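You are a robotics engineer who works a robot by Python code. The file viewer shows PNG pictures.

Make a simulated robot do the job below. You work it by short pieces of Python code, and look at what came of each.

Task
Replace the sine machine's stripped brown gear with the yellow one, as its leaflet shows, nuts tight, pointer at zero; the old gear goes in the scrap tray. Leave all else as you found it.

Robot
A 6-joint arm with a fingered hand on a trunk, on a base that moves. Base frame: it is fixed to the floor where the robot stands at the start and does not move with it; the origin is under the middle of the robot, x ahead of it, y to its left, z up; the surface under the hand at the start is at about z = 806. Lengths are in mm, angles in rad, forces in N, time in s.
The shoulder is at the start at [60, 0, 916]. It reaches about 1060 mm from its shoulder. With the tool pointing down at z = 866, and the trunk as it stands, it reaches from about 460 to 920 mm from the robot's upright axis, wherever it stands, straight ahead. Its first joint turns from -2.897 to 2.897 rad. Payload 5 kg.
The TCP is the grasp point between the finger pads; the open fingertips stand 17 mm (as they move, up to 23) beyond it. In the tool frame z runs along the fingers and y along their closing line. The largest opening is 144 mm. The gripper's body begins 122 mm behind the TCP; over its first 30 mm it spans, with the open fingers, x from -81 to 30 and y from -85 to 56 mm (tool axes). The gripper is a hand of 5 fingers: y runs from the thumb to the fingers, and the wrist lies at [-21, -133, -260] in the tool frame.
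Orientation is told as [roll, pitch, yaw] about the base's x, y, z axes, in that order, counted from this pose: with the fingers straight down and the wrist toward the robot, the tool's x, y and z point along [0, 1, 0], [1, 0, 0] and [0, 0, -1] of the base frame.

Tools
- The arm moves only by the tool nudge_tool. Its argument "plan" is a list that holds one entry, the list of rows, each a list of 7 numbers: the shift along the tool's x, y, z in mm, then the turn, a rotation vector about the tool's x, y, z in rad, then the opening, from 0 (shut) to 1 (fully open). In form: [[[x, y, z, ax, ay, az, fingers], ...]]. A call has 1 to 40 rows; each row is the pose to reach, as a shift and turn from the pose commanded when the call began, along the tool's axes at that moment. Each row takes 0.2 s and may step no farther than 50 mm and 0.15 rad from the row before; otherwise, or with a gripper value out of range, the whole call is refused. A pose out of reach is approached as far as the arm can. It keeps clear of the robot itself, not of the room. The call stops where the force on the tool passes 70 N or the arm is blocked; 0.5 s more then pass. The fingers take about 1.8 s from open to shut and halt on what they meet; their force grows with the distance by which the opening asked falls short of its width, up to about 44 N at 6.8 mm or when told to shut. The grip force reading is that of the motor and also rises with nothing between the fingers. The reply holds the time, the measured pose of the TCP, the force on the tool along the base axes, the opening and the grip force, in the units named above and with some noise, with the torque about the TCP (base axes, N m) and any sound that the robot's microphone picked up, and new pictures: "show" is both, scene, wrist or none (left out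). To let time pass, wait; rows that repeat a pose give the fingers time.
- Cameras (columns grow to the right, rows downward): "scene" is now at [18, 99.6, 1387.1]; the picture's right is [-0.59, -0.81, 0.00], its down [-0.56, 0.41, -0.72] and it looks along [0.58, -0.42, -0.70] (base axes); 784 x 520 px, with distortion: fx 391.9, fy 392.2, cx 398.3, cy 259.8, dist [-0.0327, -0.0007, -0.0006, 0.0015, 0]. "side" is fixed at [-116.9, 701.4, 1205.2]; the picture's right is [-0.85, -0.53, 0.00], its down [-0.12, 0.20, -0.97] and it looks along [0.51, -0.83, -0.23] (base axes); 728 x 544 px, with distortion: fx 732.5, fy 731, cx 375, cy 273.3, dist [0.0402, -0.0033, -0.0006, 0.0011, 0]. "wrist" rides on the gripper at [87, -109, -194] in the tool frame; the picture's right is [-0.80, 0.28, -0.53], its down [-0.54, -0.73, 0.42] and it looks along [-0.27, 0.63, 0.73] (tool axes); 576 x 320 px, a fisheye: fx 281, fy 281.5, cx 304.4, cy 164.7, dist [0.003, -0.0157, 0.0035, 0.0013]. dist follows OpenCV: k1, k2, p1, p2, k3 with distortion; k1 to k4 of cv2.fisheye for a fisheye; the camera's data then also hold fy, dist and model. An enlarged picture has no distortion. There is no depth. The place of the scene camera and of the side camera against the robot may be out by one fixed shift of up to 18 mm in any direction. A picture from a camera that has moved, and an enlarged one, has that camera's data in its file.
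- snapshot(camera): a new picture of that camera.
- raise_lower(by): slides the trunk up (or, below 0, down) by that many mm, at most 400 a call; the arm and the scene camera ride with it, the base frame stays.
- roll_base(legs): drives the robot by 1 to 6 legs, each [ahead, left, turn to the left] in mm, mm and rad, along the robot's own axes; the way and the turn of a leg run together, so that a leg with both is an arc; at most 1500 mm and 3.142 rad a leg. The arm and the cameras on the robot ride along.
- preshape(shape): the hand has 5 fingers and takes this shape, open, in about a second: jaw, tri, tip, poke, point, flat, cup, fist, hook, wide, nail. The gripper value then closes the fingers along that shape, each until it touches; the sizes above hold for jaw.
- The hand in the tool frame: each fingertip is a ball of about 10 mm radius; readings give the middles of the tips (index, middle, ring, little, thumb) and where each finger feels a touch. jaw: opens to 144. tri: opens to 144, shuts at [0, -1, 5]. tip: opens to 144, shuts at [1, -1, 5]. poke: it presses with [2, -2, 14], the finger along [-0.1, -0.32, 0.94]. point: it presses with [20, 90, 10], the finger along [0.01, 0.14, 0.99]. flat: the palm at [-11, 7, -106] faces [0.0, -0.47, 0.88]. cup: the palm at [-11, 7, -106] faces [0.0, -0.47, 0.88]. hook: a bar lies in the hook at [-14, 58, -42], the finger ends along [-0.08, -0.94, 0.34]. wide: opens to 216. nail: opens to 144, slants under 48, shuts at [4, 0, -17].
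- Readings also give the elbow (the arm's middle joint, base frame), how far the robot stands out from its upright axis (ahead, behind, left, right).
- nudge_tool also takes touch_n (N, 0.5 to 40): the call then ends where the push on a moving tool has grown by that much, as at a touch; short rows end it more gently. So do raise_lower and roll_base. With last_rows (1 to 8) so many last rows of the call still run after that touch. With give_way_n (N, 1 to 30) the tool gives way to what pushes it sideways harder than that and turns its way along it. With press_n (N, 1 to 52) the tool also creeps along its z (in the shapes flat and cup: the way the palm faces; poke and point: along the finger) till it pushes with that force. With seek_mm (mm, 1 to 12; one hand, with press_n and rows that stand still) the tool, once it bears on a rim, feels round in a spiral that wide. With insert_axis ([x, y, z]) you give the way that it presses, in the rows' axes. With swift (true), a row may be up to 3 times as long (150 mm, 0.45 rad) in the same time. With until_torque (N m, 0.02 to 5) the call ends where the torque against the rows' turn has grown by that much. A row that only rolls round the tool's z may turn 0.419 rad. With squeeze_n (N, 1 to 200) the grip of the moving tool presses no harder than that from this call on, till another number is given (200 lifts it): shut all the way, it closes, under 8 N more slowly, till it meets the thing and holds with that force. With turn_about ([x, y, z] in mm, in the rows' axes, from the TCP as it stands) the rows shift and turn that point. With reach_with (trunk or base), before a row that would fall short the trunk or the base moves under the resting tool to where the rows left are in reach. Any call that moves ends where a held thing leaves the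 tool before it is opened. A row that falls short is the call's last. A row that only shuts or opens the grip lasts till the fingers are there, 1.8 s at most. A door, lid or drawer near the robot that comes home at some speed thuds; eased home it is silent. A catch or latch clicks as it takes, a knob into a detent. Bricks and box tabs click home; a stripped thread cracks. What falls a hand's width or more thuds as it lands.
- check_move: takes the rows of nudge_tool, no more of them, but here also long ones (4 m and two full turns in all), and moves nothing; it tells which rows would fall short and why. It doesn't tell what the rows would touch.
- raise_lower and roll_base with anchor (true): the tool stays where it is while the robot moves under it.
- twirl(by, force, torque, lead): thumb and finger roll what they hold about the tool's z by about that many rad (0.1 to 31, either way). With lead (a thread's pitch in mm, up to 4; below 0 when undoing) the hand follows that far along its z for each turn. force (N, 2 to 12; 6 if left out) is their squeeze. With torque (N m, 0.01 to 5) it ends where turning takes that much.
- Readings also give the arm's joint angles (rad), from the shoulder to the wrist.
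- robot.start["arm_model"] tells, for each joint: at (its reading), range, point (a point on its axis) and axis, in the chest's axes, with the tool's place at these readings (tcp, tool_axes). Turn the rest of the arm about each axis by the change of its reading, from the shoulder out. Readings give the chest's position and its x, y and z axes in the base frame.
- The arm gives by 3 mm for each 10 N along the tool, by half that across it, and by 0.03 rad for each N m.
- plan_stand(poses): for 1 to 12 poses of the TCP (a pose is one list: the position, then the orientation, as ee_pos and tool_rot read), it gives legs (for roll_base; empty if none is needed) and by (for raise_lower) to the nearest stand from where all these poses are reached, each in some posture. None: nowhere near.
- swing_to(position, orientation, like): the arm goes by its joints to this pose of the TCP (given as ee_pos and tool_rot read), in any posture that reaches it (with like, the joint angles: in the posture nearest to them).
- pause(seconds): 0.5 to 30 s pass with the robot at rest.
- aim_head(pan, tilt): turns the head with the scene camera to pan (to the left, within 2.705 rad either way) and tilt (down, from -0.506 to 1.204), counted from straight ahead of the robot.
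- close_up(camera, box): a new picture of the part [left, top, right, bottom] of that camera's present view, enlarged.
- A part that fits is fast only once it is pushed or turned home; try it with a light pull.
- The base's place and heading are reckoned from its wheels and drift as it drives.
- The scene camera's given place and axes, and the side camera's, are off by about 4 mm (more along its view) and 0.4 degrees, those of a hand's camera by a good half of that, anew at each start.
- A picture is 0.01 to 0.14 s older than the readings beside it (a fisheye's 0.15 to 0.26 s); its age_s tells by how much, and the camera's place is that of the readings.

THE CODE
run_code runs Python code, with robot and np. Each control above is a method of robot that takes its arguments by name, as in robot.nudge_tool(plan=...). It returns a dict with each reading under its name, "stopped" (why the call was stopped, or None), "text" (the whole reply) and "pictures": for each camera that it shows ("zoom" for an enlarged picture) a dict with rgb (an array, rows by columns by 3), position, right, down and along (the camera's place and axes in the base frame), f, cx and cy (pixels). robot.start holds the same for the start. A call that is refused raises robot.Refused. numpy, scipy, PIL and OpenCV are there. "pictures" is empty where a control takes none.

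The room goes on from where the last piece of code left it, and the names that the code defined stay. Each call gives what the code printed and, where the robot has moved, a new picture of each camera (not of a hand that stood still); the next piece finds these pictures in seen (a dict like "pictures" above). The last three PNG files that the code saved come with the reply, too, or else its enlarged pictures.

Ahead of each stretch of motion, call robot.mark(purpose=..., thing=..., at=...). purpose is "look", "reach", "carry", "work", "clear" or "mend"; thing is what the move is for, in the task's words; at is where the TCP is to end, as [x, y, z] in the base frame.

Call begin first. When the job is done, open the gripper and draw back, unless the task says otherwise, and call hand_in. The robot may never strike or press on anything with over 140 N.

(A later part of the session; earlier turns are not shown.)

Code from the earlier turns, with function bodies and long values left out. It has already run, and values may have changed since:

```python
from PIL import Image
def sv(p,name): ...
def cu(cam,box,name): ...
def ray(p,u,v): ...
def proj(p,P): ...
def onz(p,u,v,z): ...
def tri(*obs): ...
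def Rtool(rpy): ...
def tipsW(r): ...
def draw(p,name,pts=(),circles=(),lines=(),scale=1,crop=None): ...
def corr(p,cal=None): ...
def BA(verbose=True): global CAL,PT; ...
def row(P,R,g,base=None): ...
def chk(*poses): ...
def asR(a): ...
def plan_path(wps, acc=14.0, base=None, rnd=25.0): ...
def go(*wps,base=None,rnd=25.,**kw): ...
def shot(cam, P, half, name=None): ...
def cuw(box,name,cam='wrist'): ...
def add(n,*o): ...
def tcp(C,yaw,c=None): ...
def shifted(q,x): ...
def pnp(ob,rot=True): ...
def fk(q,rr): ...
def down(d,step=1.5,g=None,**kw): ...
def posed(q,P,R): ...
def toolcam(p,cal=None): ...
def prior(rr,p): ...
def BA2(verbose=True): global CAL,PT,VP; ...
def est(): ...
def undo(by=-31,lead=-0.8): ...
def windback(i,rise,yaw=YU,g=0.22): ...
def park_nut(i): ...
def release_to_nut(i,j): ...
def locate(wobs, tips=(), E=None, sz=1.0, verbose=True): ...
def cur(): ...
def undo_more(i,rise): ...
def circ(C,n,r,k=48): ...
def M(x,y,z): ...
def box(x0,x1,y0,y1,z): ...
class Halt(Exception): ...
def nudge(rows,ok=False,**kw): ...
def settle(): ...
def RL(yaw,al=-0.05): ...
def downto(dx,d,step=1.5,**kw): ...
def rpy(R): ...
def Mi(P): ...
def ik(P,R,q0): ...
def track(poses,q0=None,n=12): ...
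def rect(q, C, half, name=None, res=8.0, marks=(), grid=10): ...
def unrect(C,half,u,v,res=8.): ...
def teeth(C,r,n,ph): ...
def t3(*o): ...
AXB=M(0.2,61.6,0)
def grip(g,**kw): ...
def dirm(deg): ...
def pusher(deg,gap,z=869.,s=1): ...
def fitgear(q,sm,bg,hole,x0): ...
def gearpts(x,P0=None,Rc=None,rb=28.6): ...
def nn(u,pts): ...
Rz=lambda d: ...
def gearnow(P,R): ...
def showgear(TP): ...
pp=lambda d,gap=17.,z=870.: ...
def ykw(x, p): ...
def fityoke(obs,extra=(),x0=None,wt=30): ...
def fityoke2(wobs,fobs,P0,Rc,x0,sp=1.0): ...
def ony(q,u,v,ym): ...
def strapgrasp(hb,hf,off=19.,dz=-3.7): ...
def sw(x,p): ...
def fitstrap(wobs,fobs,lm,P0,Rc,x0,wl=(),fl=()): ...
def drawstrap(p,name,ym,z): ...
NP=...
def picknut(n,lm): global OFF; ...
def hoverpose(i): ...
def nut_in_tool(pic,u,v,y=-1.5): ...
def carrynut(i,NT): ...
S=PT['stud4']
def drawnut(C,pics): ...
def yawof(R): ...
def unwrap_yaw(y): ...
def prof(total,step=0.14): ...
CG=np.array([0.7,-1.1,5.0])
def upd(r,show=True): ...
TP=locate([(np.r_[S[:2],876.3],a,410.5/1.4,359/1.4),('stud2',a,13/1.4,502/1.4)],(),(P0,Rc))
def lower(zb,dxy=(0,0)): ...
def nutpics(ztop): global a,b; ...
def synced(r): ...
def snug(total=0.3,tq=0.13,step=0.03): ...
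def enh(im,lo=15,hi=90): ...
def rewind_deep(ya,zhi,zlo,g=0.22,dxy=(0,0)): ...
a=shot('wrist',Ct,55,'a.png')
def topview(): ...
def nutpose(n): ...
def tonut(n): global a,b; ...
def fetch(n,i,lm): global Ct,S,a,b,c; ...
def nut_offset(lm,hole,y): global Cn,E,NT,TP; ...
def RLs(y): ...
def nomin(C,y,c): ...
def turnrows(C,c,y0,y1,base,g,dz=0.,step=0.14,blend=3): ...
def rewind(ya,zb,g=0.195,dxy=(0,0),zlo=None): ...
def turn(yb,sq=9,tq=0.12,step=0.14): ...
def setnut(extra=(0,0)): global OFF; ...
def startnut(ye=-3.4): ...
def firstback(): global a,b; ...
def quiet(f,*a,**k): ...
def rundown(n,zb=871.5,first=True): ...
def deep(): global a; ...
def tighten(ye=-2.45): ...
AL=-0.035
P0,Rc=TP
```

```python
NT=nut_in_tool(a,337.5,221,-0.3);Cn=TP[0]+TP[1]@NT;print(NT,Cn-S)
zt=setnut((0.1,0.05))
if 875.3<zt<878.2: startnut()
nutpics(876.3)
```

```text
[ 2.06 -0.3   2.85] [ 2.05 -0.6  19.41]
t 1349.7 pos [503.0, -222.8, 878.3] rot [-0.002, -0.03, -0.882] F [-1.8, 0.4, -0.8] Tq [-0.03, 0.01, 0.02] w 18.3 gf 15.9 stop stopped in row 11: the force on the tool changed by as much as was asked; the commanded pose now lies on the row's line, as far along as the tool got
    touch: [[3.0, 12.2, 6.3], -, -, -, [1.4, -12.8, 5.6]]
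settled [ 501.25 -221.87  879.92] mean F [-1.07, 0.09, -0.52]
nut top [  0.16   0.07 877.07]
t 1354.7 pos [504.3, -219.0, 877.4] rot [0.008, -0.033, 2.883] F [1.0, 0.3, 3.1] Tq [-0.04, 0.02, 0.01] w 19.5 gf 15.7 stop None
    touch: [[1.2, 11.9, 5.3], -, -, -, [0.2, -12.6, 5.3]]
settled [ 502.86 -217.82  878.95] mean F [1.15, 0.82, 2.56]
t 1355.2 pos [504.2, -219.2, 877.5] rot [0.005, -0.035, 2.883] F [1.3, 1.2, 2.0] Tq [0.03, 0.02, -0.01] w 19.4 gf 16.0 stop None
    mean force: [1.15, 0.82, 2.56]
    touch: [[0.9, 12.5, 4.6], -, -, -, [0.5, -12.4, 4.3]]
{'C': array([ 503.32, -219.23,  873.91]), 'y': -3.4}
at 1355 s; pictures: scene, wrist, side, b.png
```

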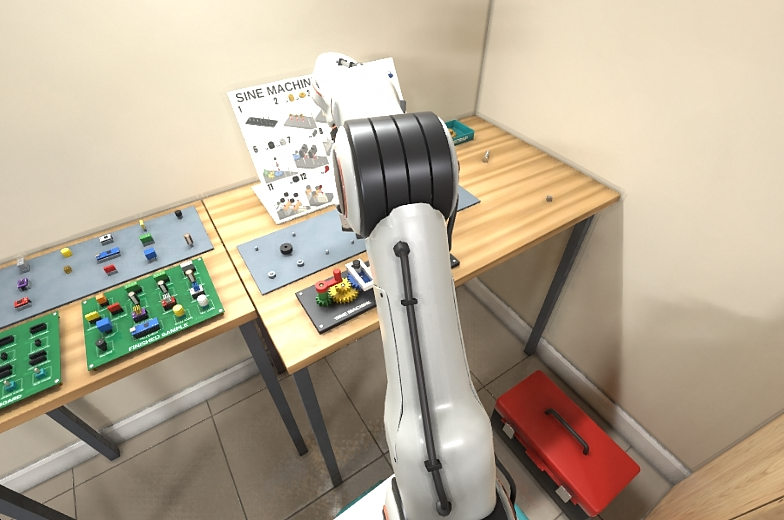

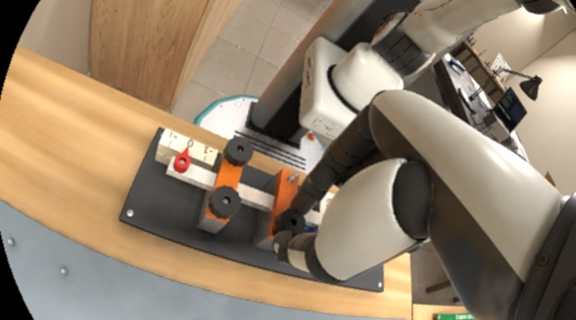

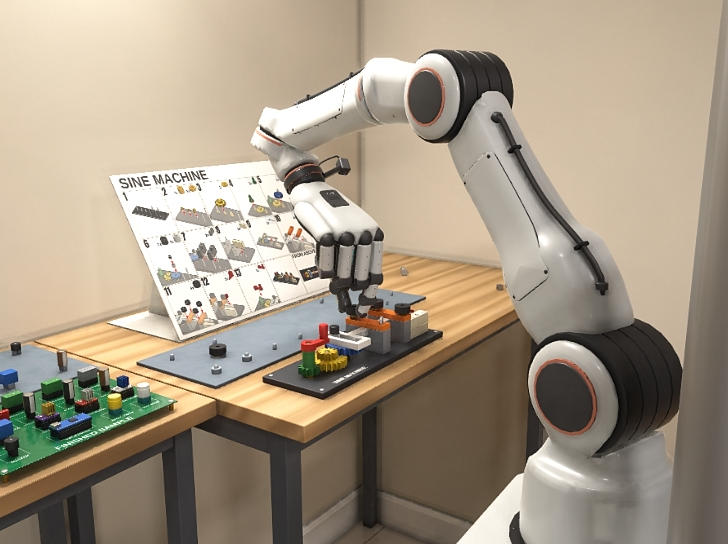

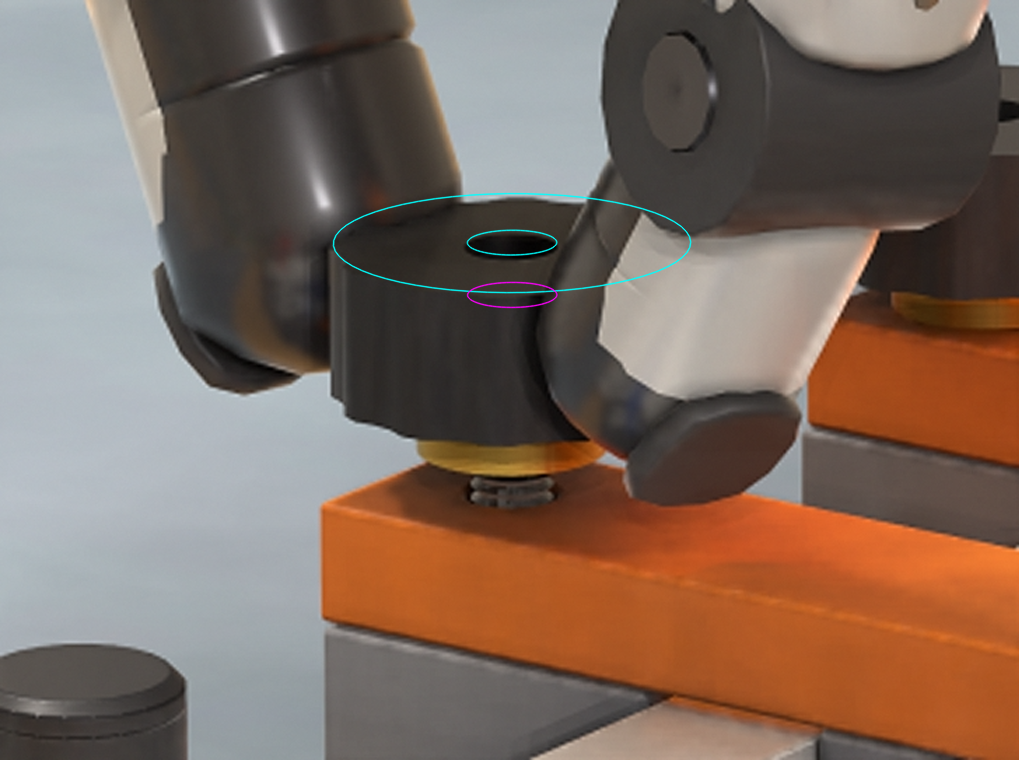

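```python
firstback()
```

```text
t 1360.6 pos [504.8, -222.6, 875.0] rot [-0.004, -0.037, -0.845] F [0.3, 0.3, 0.6] Tq [0.0, 0.01, 0.05] w 26.6 gf 0.2 stop None
settled [ 502.86 -221.51  876.14] mean F [-0.2, -0.07, 0.02]
[307.45 248.01] [('stud1', array([369.93, 446.9 ])), ('stud2', array([293.19, 256.13]))] [  0.22   0.09 871.11] {'C': array([ 502.86, -219.97,  871.5 ]), 'y': -0.85}
at 1361 s; pictures: scene, wrist, side, a.png, b.png
```

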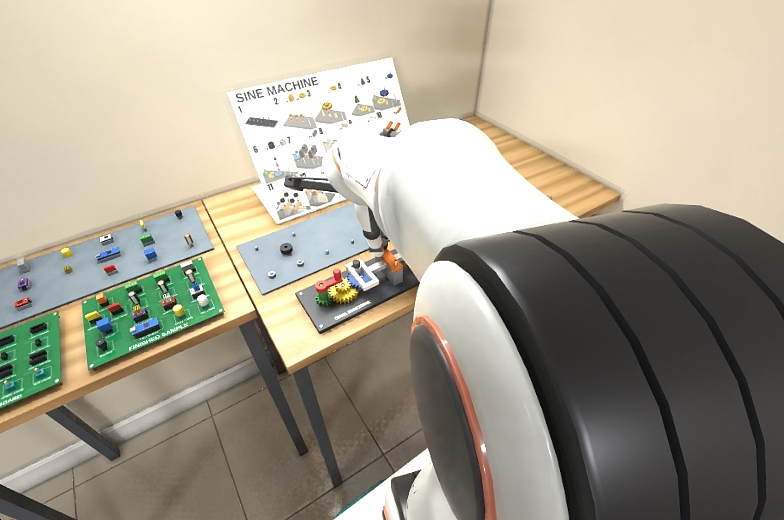

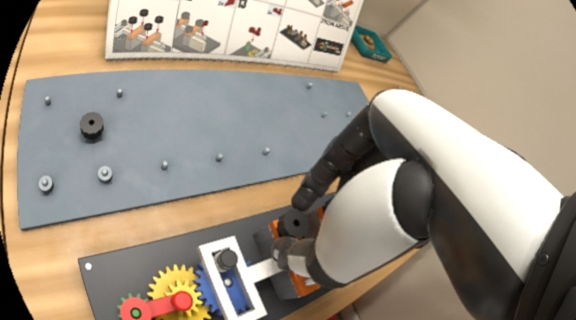

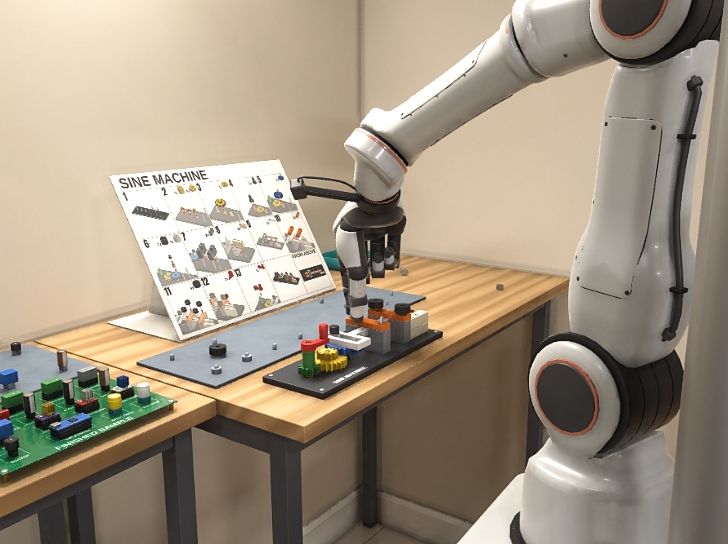

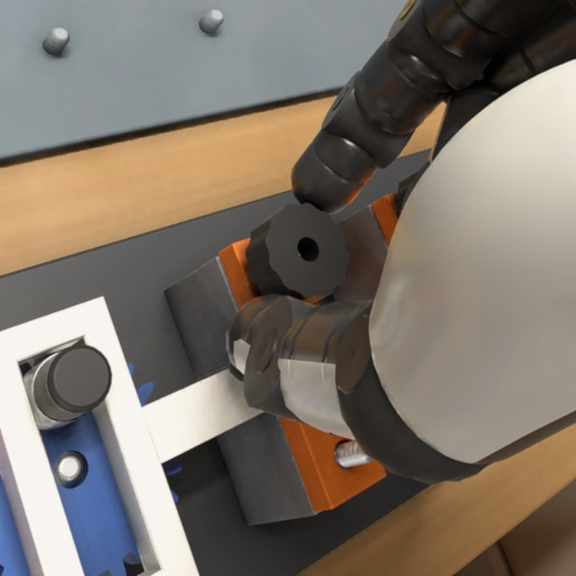

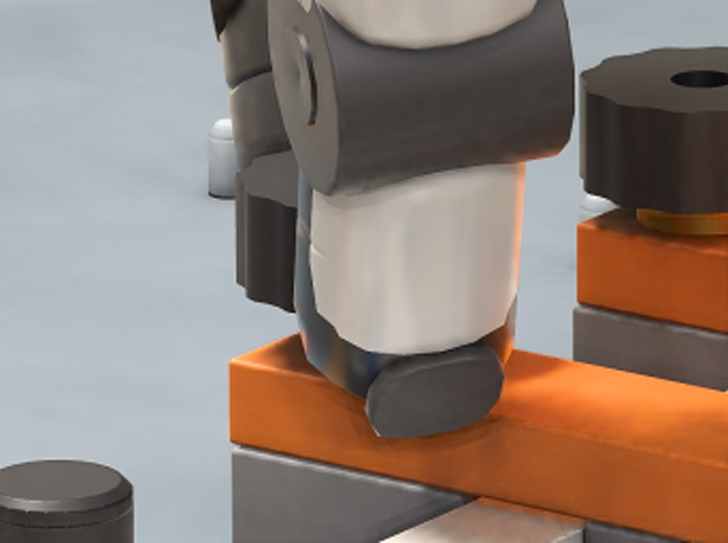

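```python
r=rundown(9,zb=871.7)
nutpics(872.5)
```

```text
turn 1367.4 [502.3, -221.0, 873.9] 2.835 F [2.1, 0.4, -0.4] Tz 0.01 w 19.5 None []
rewind 1373.1 [504.0, -221.7, 874.8] -0.831 F [0.0, 0.5, 0.3] Tz 0.01 w 26.8 None []
turn 1379.6 [503.9, -219.5, 874.0] 2.834 F [-0.6, -0.7, 0.2] Tz 0.04 w 21.0 None []
rewind 1385.1 [505.8, -220.9, 874.9] -0.831 F [-1.2, -0.4, -0.5] Tz 0.01 w 28.5 None []
turn 1390.9 [504.2, -219.7, 873.7] 2.835 F [-1.3, -2.4, 0.1] Tz 0.02 w 20.2 None []
rewind 1396.4 [504.6, -222.1, 875.0] -0.826 F [-0.1, -0.9, 0.4] Tz 0.02 w 29.2 None []
turn 1401.9 [503.9, -220.4, 873.2] 2.835 F [0.4, -1.7, -0.4] Tz 0.01 w 20.8 None []
rewind 1407.3 [505.3, -220.8, 873.3] -0.827 F [-0.2, 0.5, -0.3] Tz -0.01 w 28.2 None []
turn 1413.2 [503.7, -219.7, 874.4] 2.829 F [-1.3, -2.6, 0.2] Tz 0.0 w 21.0 None []
rewind 1418.5 [504.9, -221.0, 875.1] -0.825 F [-0.7, 0.1, 0.7] Tz -0.03 w 27.5 None []
turn 1424.1 [503.9, -220.2, 874.0] 2.834 F [2.6, -0.3, 0.5] Tz 0.01 w 22.0 None []
rewind 1429.5 [503.8, -222.2, 875.5] -0.828 F [-0.4, 0.2, -0.3] Tz -0.02 w 27.0 None []
turn 1435.1 [504.7, -218.4, 874.8] 2.836 F [0.4, 0.8, 0.3] Tz 0.0 w 22.1 None []
rewind 1440.5 [504.3, -221.4, 875.5] -0.83 F [0.6, 0.4, 0.2] Tz 0.01 w 26.1 None []
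turn 1446.1 [503.9, -220.1, 874.1] 2.834 F [0.0, -1.3, 0.8] Tz 0.02 w 19.3 None []
rewind 1451.5 [504.5, -221.7, 874.8] -0.825 F [-0.2, -0.6, -0.2] Tz 0.03 w 30.6 None []
turn 1457.2 [504.0, -220.7, 873.3] 2.835 F [-3.3, 0.4, 1.8] Tz 0.09 w 23.1 None []
at 1457 s; pictures: scene, wrist, side, b.png
```

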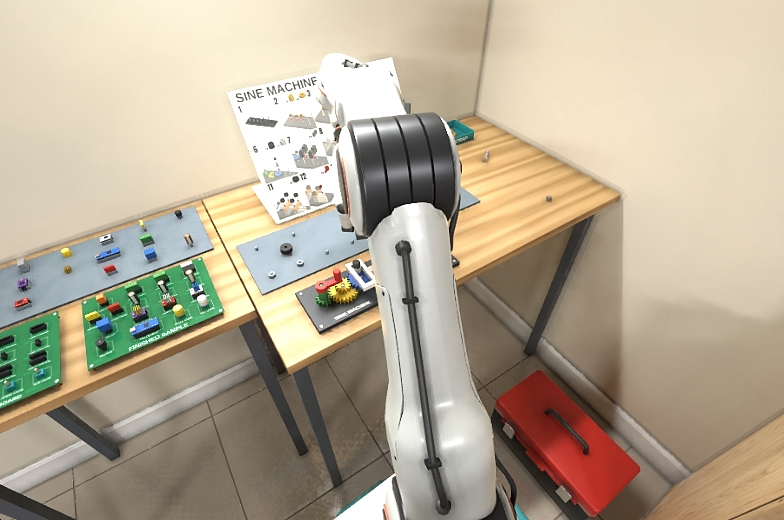

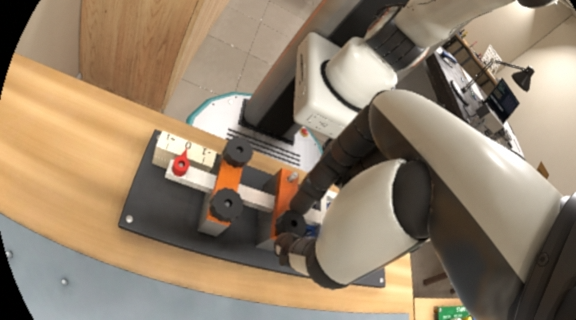

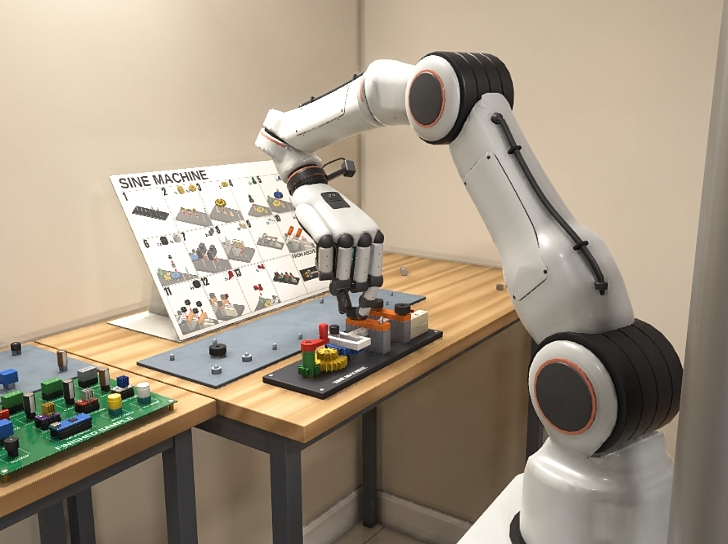

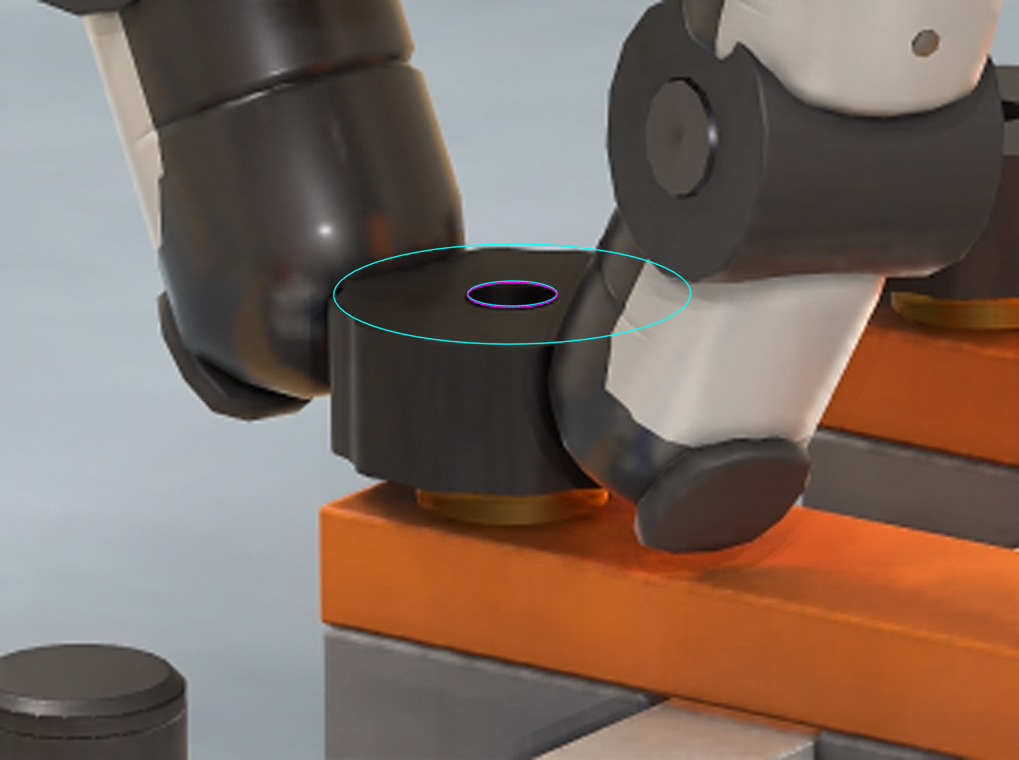

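```python
deep()
r=tighten()
i1=topview();Image.fromarray(i1).save('c.png')
nutpics(872.4)
```

```text
rewind 1463.0 [505.2, -222.2, 871.4] -0.878 F [0.3, 0.9, 0.3] Tz -0.01 w 25.1 None []
settled [ 502.89 -221.13  873.24] mean F [0.62, -0.38, 0.17]
[290.36 260.97] [ 0.31  0.49 -4.2 ]
t 1464.4 pos [505.2, -221.7, 871.8] rot [0.003, -0.037, -0.879] F [1.6, -1.0, -0.4] Tq [0.01, -0.02, 0.06] w 19.1 gf 31.7 stop None
    mean force: [0.98, -0.45, 0.1]
    touch: [[-0.2, 11.6, 4.7], -, -, -, [0.2, -13.6, 3.8]]
t 1470.1 pos [503.4, -220.7, 873.1] rot [0.001, -0.04, -2.216] F [-1.1, -2.4, 0.1] Tq [0.02, -0.02, 0.28] w 18.8 gf 32.2 stop stopped in row 22: the torque grew by the amount asked; the commanded pose is now the measured one
    touch: [[-0.4, 10.9, 4.5], -, -, -, [0.0, -13.8, 4.6]]
settled [ 501.51 -220.2   873.53] mean F [-0.76, -2.3, 0.01]
t 1470.6 pos [503.4, -220.7, 873.1] rot [0.001, -0.04, -2.216] F [-0.9, -2.1, -0.4] Tq [-0.01, 0.0, 0.27] w 18.8 gf 32.3 stop None
    mean force: [-0.76, -2.3, 0.01]
    touch: [[0.1, 11.4, 4.5], -, -, -, [0.4, -13.8, 4.0]]
at 1471 s; pictures: scene, wrist, side, a.png, c.png, b.png
```

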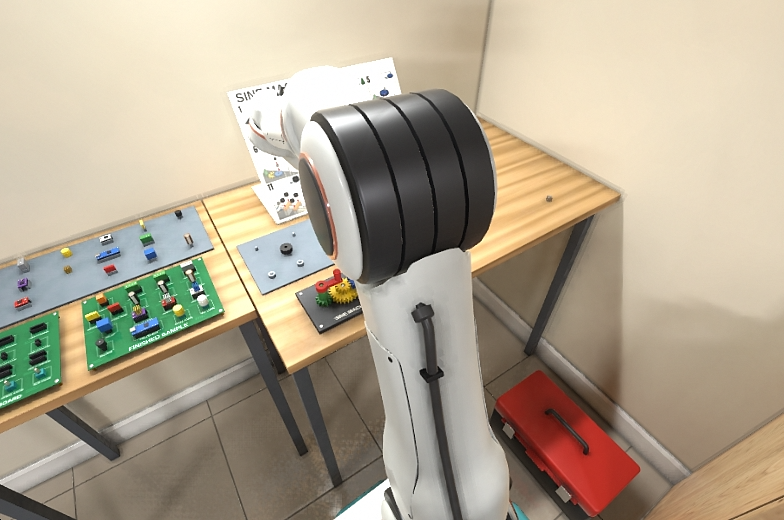

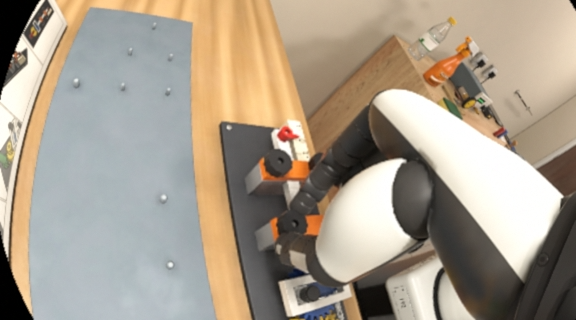

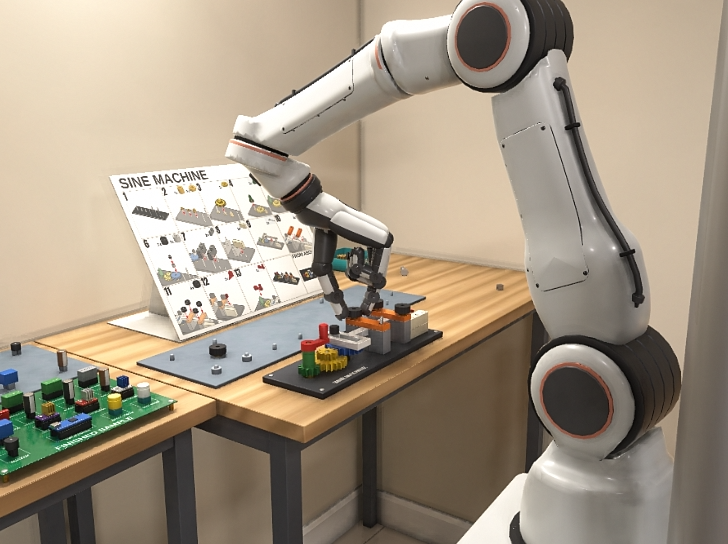

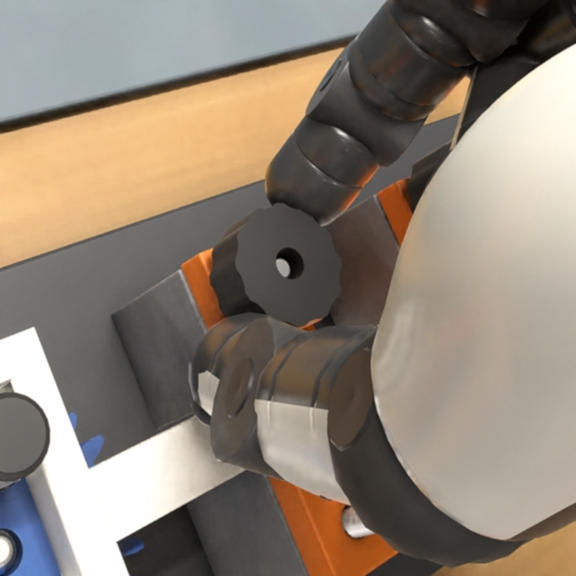

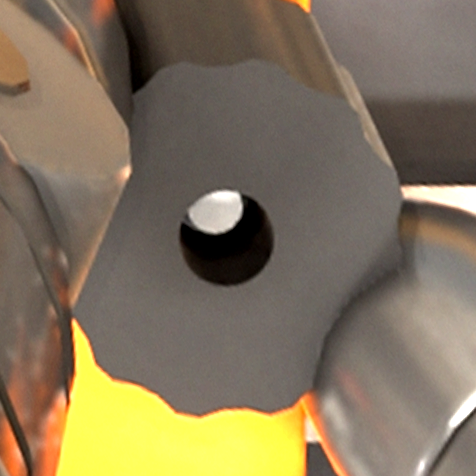

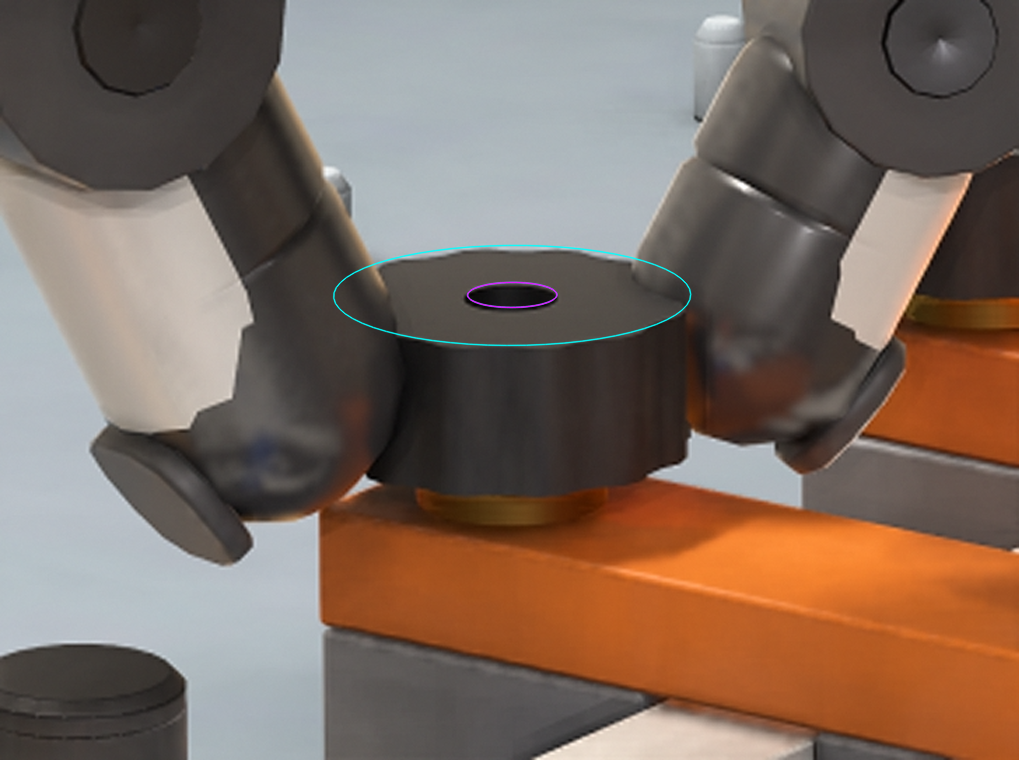

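```python
AL=-0.015;RN=RL(-0.88,AL)
tonut('C')
```

```text
t 1472.1 pos [503.7, -220.2, 873.1] rot [0.002, -0.039, -2.224] F [0.4, 0.5, -0.4] Tq [-0.02, 0.03, 0.04] w 28.8 gf 0.0 stop None
    mean force: [-0.12, -0.97, 0.34]
t 1477.5 pos [662.1, -80.1, 845.8] rot [0.004, -0.016, -0.881] F [0.0, -0.4, 0.5] Tq [0.02, -0.02, -0.01] w 36.6 gf 0.2 stop None
settled [660.39 -79.68 847.85] mean F [-0.13, -0.15, 0.28]
{'D': array([637.92, -32.42]), 'B': array([741.91, -50.96]), 'A': array([803.71,  78.68]), 'C': array([368.52, 244.92])} [ 90.75 158.05] [397.73  70.84] [482.64 452.56]
at 1478 s; pictures: scene, wrist, side, a.png, b.png
```

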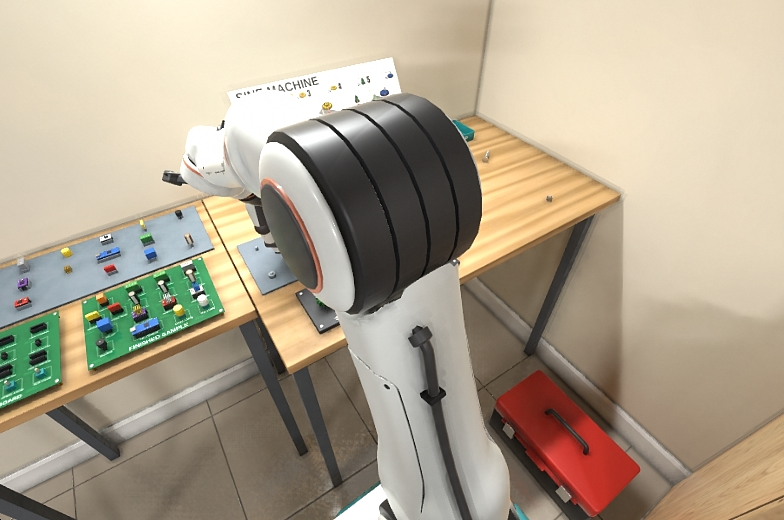

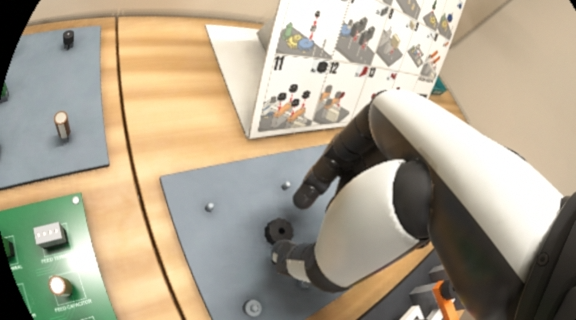

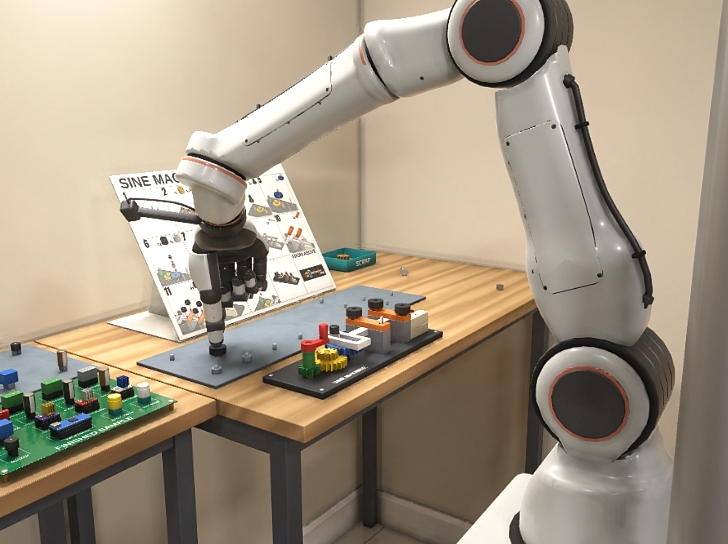

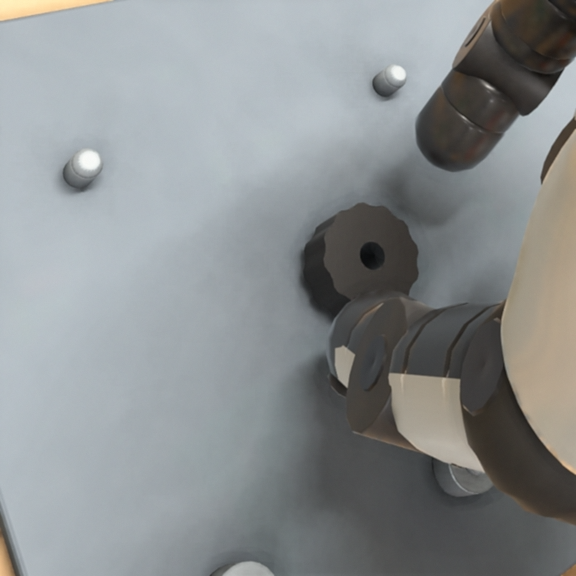

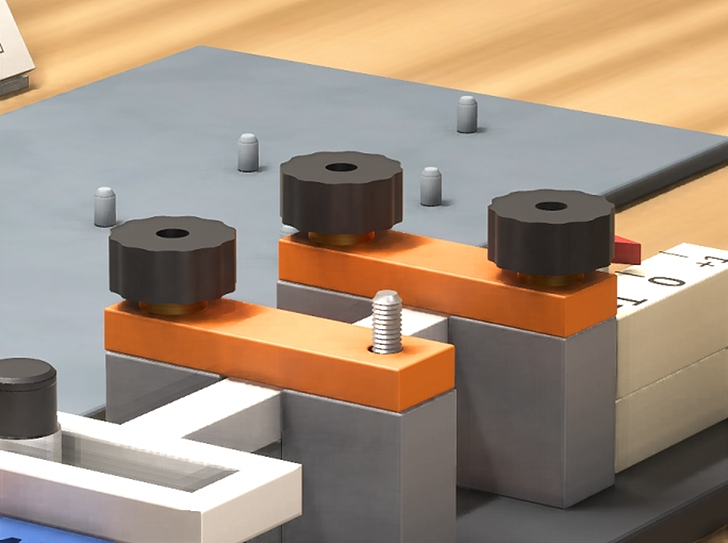

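```python
P0,Rc=cur();lm=[('m1',a,89,161),('m2',a,397,74)]
T0=locate(lm,(),(P0,Rc));NP['C']=onz(posed(toolcam(a),*T0),372,255.5,821.7);print(NP['C'])
fetch('C',1,lm+[(NP['C'],a,372,255.5)])
```

```text
shift [ 0.59 -0.59  0.08] [-0.08 -0.02  0.26] res [ 0.08  0.24 -0.07 -0.36]
[660.22 -79.07 821.7 ]
shift [ 0.59 -0.59  0.08] [-0.08 -0.02  0.26] res [ 0.08  0.24 -0.07 -0.36 -0.   -0.  ]
t 1479.1 pos [662.6, -80.2, 826.7] rot [0.0, -0.014, -0.881] F [-0.7, 0.1, -0.8] Tq [0.02, 0.01, 0.0] w 36.6 gf 0.1 stop None
[661.61 -80.54 828.03]
t 1480.3 pos [662.6, -79.3, 824.2] rot [0.0, -0.014, -0.881] F [-0.1, -0.5, 0.6] Tq [-0.04, 0.0, 0.0] w 36.8 gf 0.0 stop stopped in row 4: the force on the tool changed by as much as was asked; the commanded pose now lies on the row's line, as far along as the tool got
t 1481.8 pos [662.6, -79.4, 824.1] rot [0.0, -0.014, -0.881] F [0.3, -0.1, -1.3] Tq [-0.02, 0.03, 0.05] w 23.6 gf 15.5 stop None
    mean force: [-0.03, -0.14, 0.39]
    touch: [[2.7, 14.1, 5.5], -, -, -, [-0.7, -11.8, 4.8]]
t 1486.5 pos [451.5, -221.8, 889.5] rot [-0.003, -0.011, -0.877] F [0.6, 0.6, -0.2] Tq [0.02, -0.02, 0.01] w 23.0 gf 15.7 stop None
    touch: [[1.4, 13.9, 4.8], -, -, -, [-1.3, -12.3, 4.3]]
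settled [ 450.13 -221.22  890.7 ] mean F [-0.11, 0.06, -0.11]
t 1487.0 pos [451.8, -222.3, 889.1] rot [-0.003, -0.011, -0.877] F [-1.1, -0.5, -0.1] Tq [0.0, 0.0, -0.02] w 23.0 gf 16.2 stop None
    mean force: [-0.11, 0.06, -0.11]
    touch: [[0.7, 13.7, 4.8], -, -, -, [-1.2, -11.4, 4.3]]
[('stud1', array([300.55, 260.65])), ('stud2', array([229.86,  87.89])), ('stud3', array([453.25, 198.82])), ('stud4', array([385.54,  51.22])), ('ptr', array([488.7 , 106.98]))] [341.39 241.11]
at 1487 s; pictures: scene, wrist, side, b.png, a.png
```

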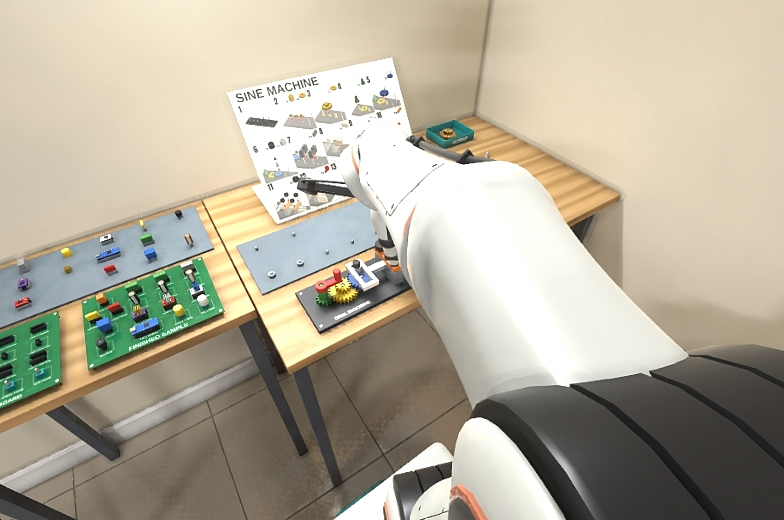

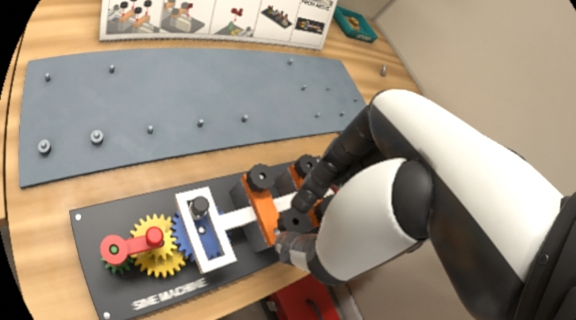

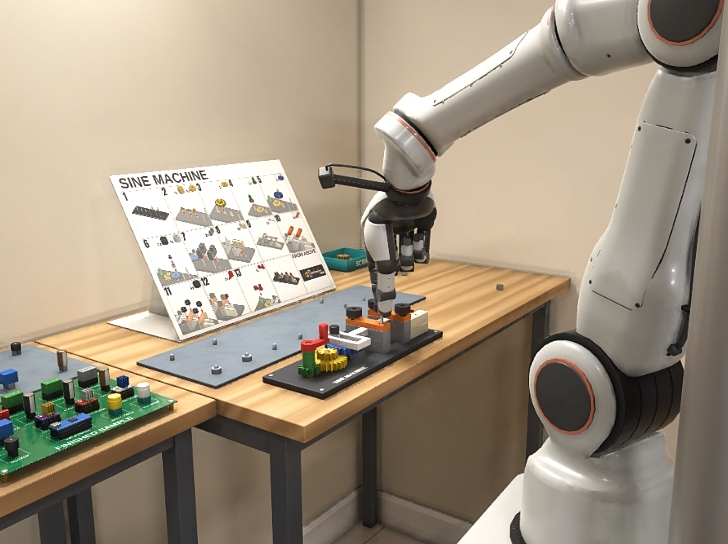

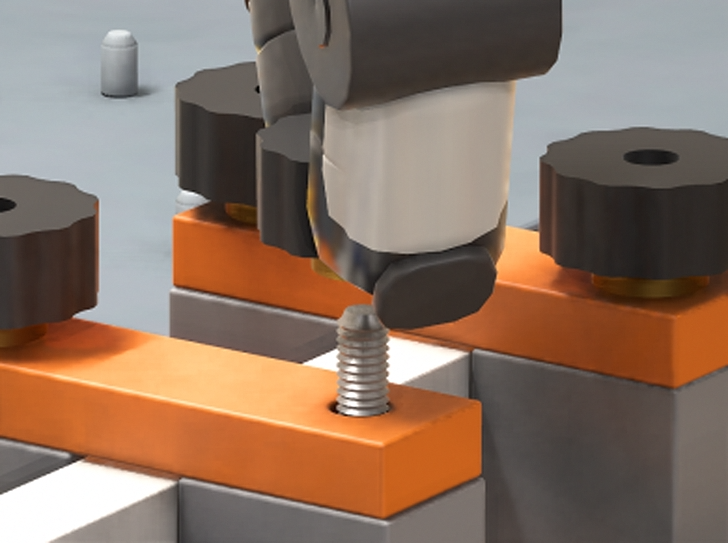

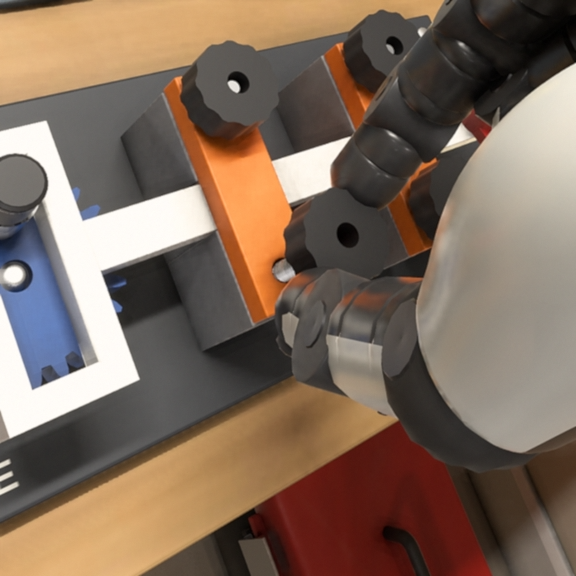

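```python
nut_offset([(np.r_[PT['stud2'][:2],872.3],a,238.5,82),(np.r_[PT['stud4'][:2],872.4],a,394.5,45.5),(np.r_[AXB[:2],836.8],a,14,275)],(347.5,235),0.9)
P0,Rc=TP
print(robot.check_move(plan=[[row(*nomin(np.r_[S[:2],871],y,CG),0,(P0,Rc)) for y in np.linspace(-0.82,-3.47,19)]])['text'])
```

```text
shift [ 0.27  0.38 -0.8 ] [ 0.07  0.13 -0.06] res [-0.48  0.29 -0.28  0.32  0.47 -0.41]
[0.33 0.9  2.13] [ 0.49 -3.08 18.88]
every row is in reach
fingertips at the last pose, as now bent (base frame): [[432.0, -212.0, 869.0], [460.0, -208.0, 957.0], [471.0, -186.0, 966.0], [477.0, -171.0, 974.0], [471.0, -224.0, 870.0]]
at 1487 s; pictures: scene, wrist, side, b.png, a.png
```

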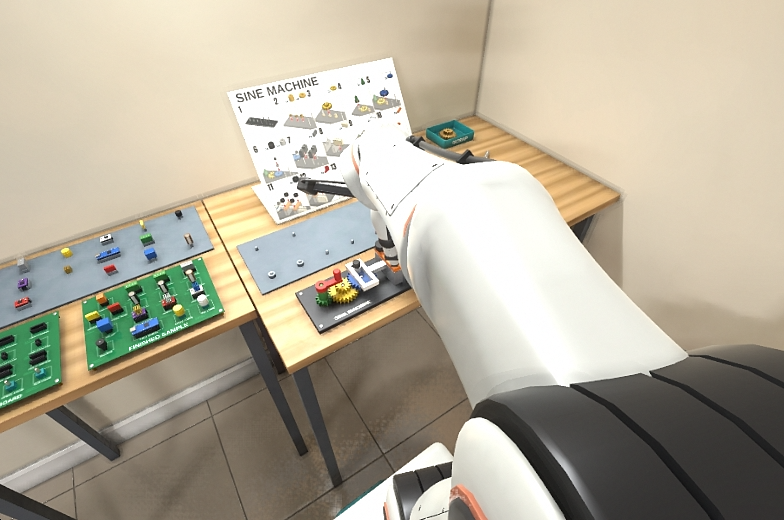

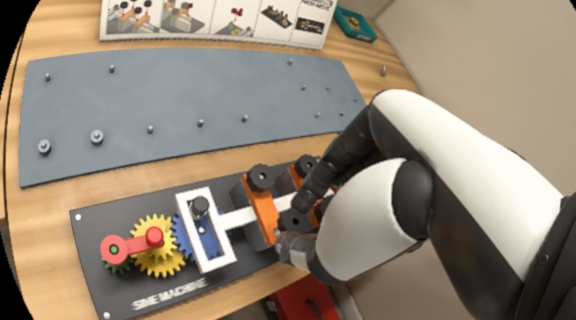

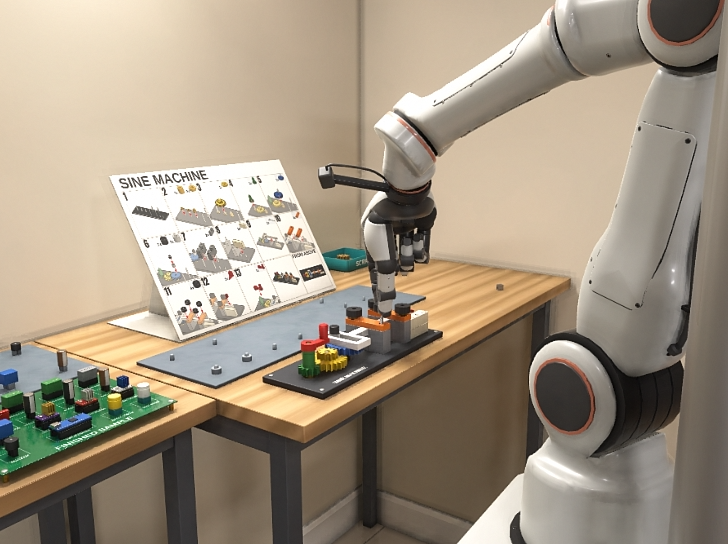

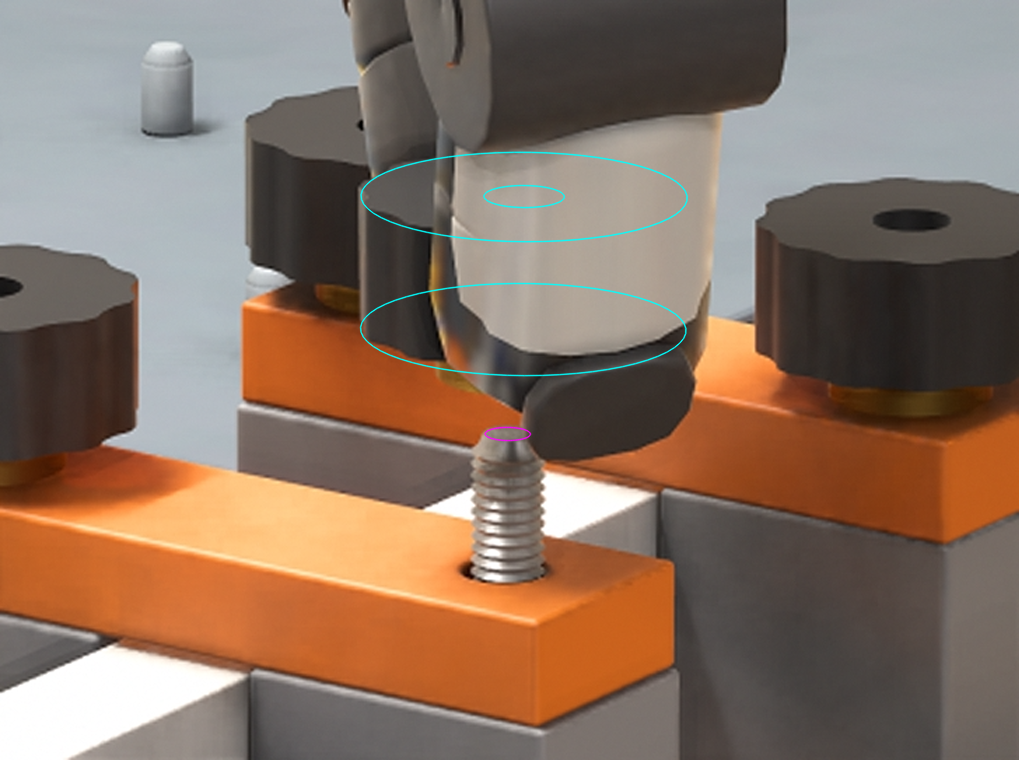

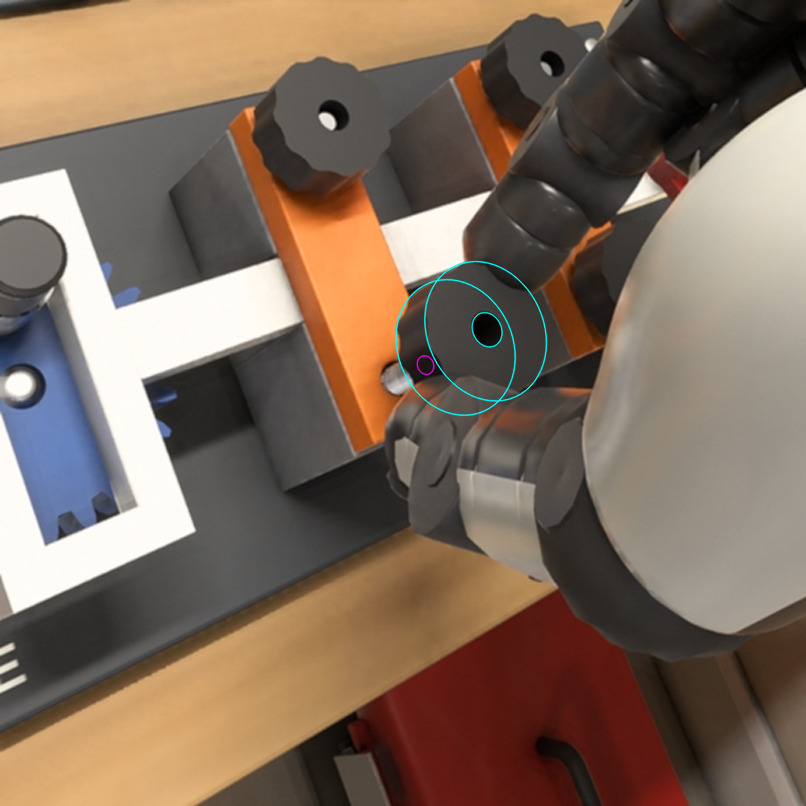

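```python
NT=nut_in_tool(a,347.5,235,0.65);Cn=TP[0]+TP[1]@NT;print(NT,Cn-S)
zt=setnut((0,0))
if 875.3<zt<878.2: startnut()
nutpics(876.3)
```

```text
[0.51 0.65 1.68] [ 0.48 -2.76 19.32]
t 1489.9 pos [451.3, -218.8, 877.2] rot [-0.003, -0.013, -0.877] F [0.2, -0.3, -1.0] Tq [-0.01, -0.06, -0.01] w 23.6 gf 16.1 stop stopped in row 12: the force on the tool changed by as much as was asked; the commanded pose now lies on the row's line, as far along as the tool got
    touch: [[1.2, 14.5, 4.7], -, -, -, [-0.7, -12.2, 3.7]]
settled [ 450.39 -217.72  877.54] mean F [-0.29, -0.63, -1.46]
nut top [  0.47   0.37 875.86]
t 1494.9 pos [453.6, -218.3, 876.2] rot [0.001, -0.01, 2.885] F [1.1, 0.2, 1.5] Tq [-0.04, 0.0, 0.05] w 23.5 gf 15.8 stop None
    touch: [[1.2, 12.3, 5.4], -, -, -, [-0.1, -11.8, 4.2]]
settled [ 452.63 -217.05  876.53] mean F [1.26, 0.85, 2.91]
t 1495.4 pos [453.6, -218.3, 876.2] rot [0.0, -0.01, 2.885] F [1.3, 1.3, 2.0] Tq [0.02, -0.01, 0.0] w 23.5 gf 15.7 stop None
    mean force: [1.26, 0.85, 2.91]
    touch: [[1.4, 13.1, 4.8], -, -, -, [0.1, -12.4, 3.5]]
{'C': array([ 452.69, -218.77,  871.51]), 'y': -3.4}
at 1495 s; pictures: scene, wrist, side, b.png
```

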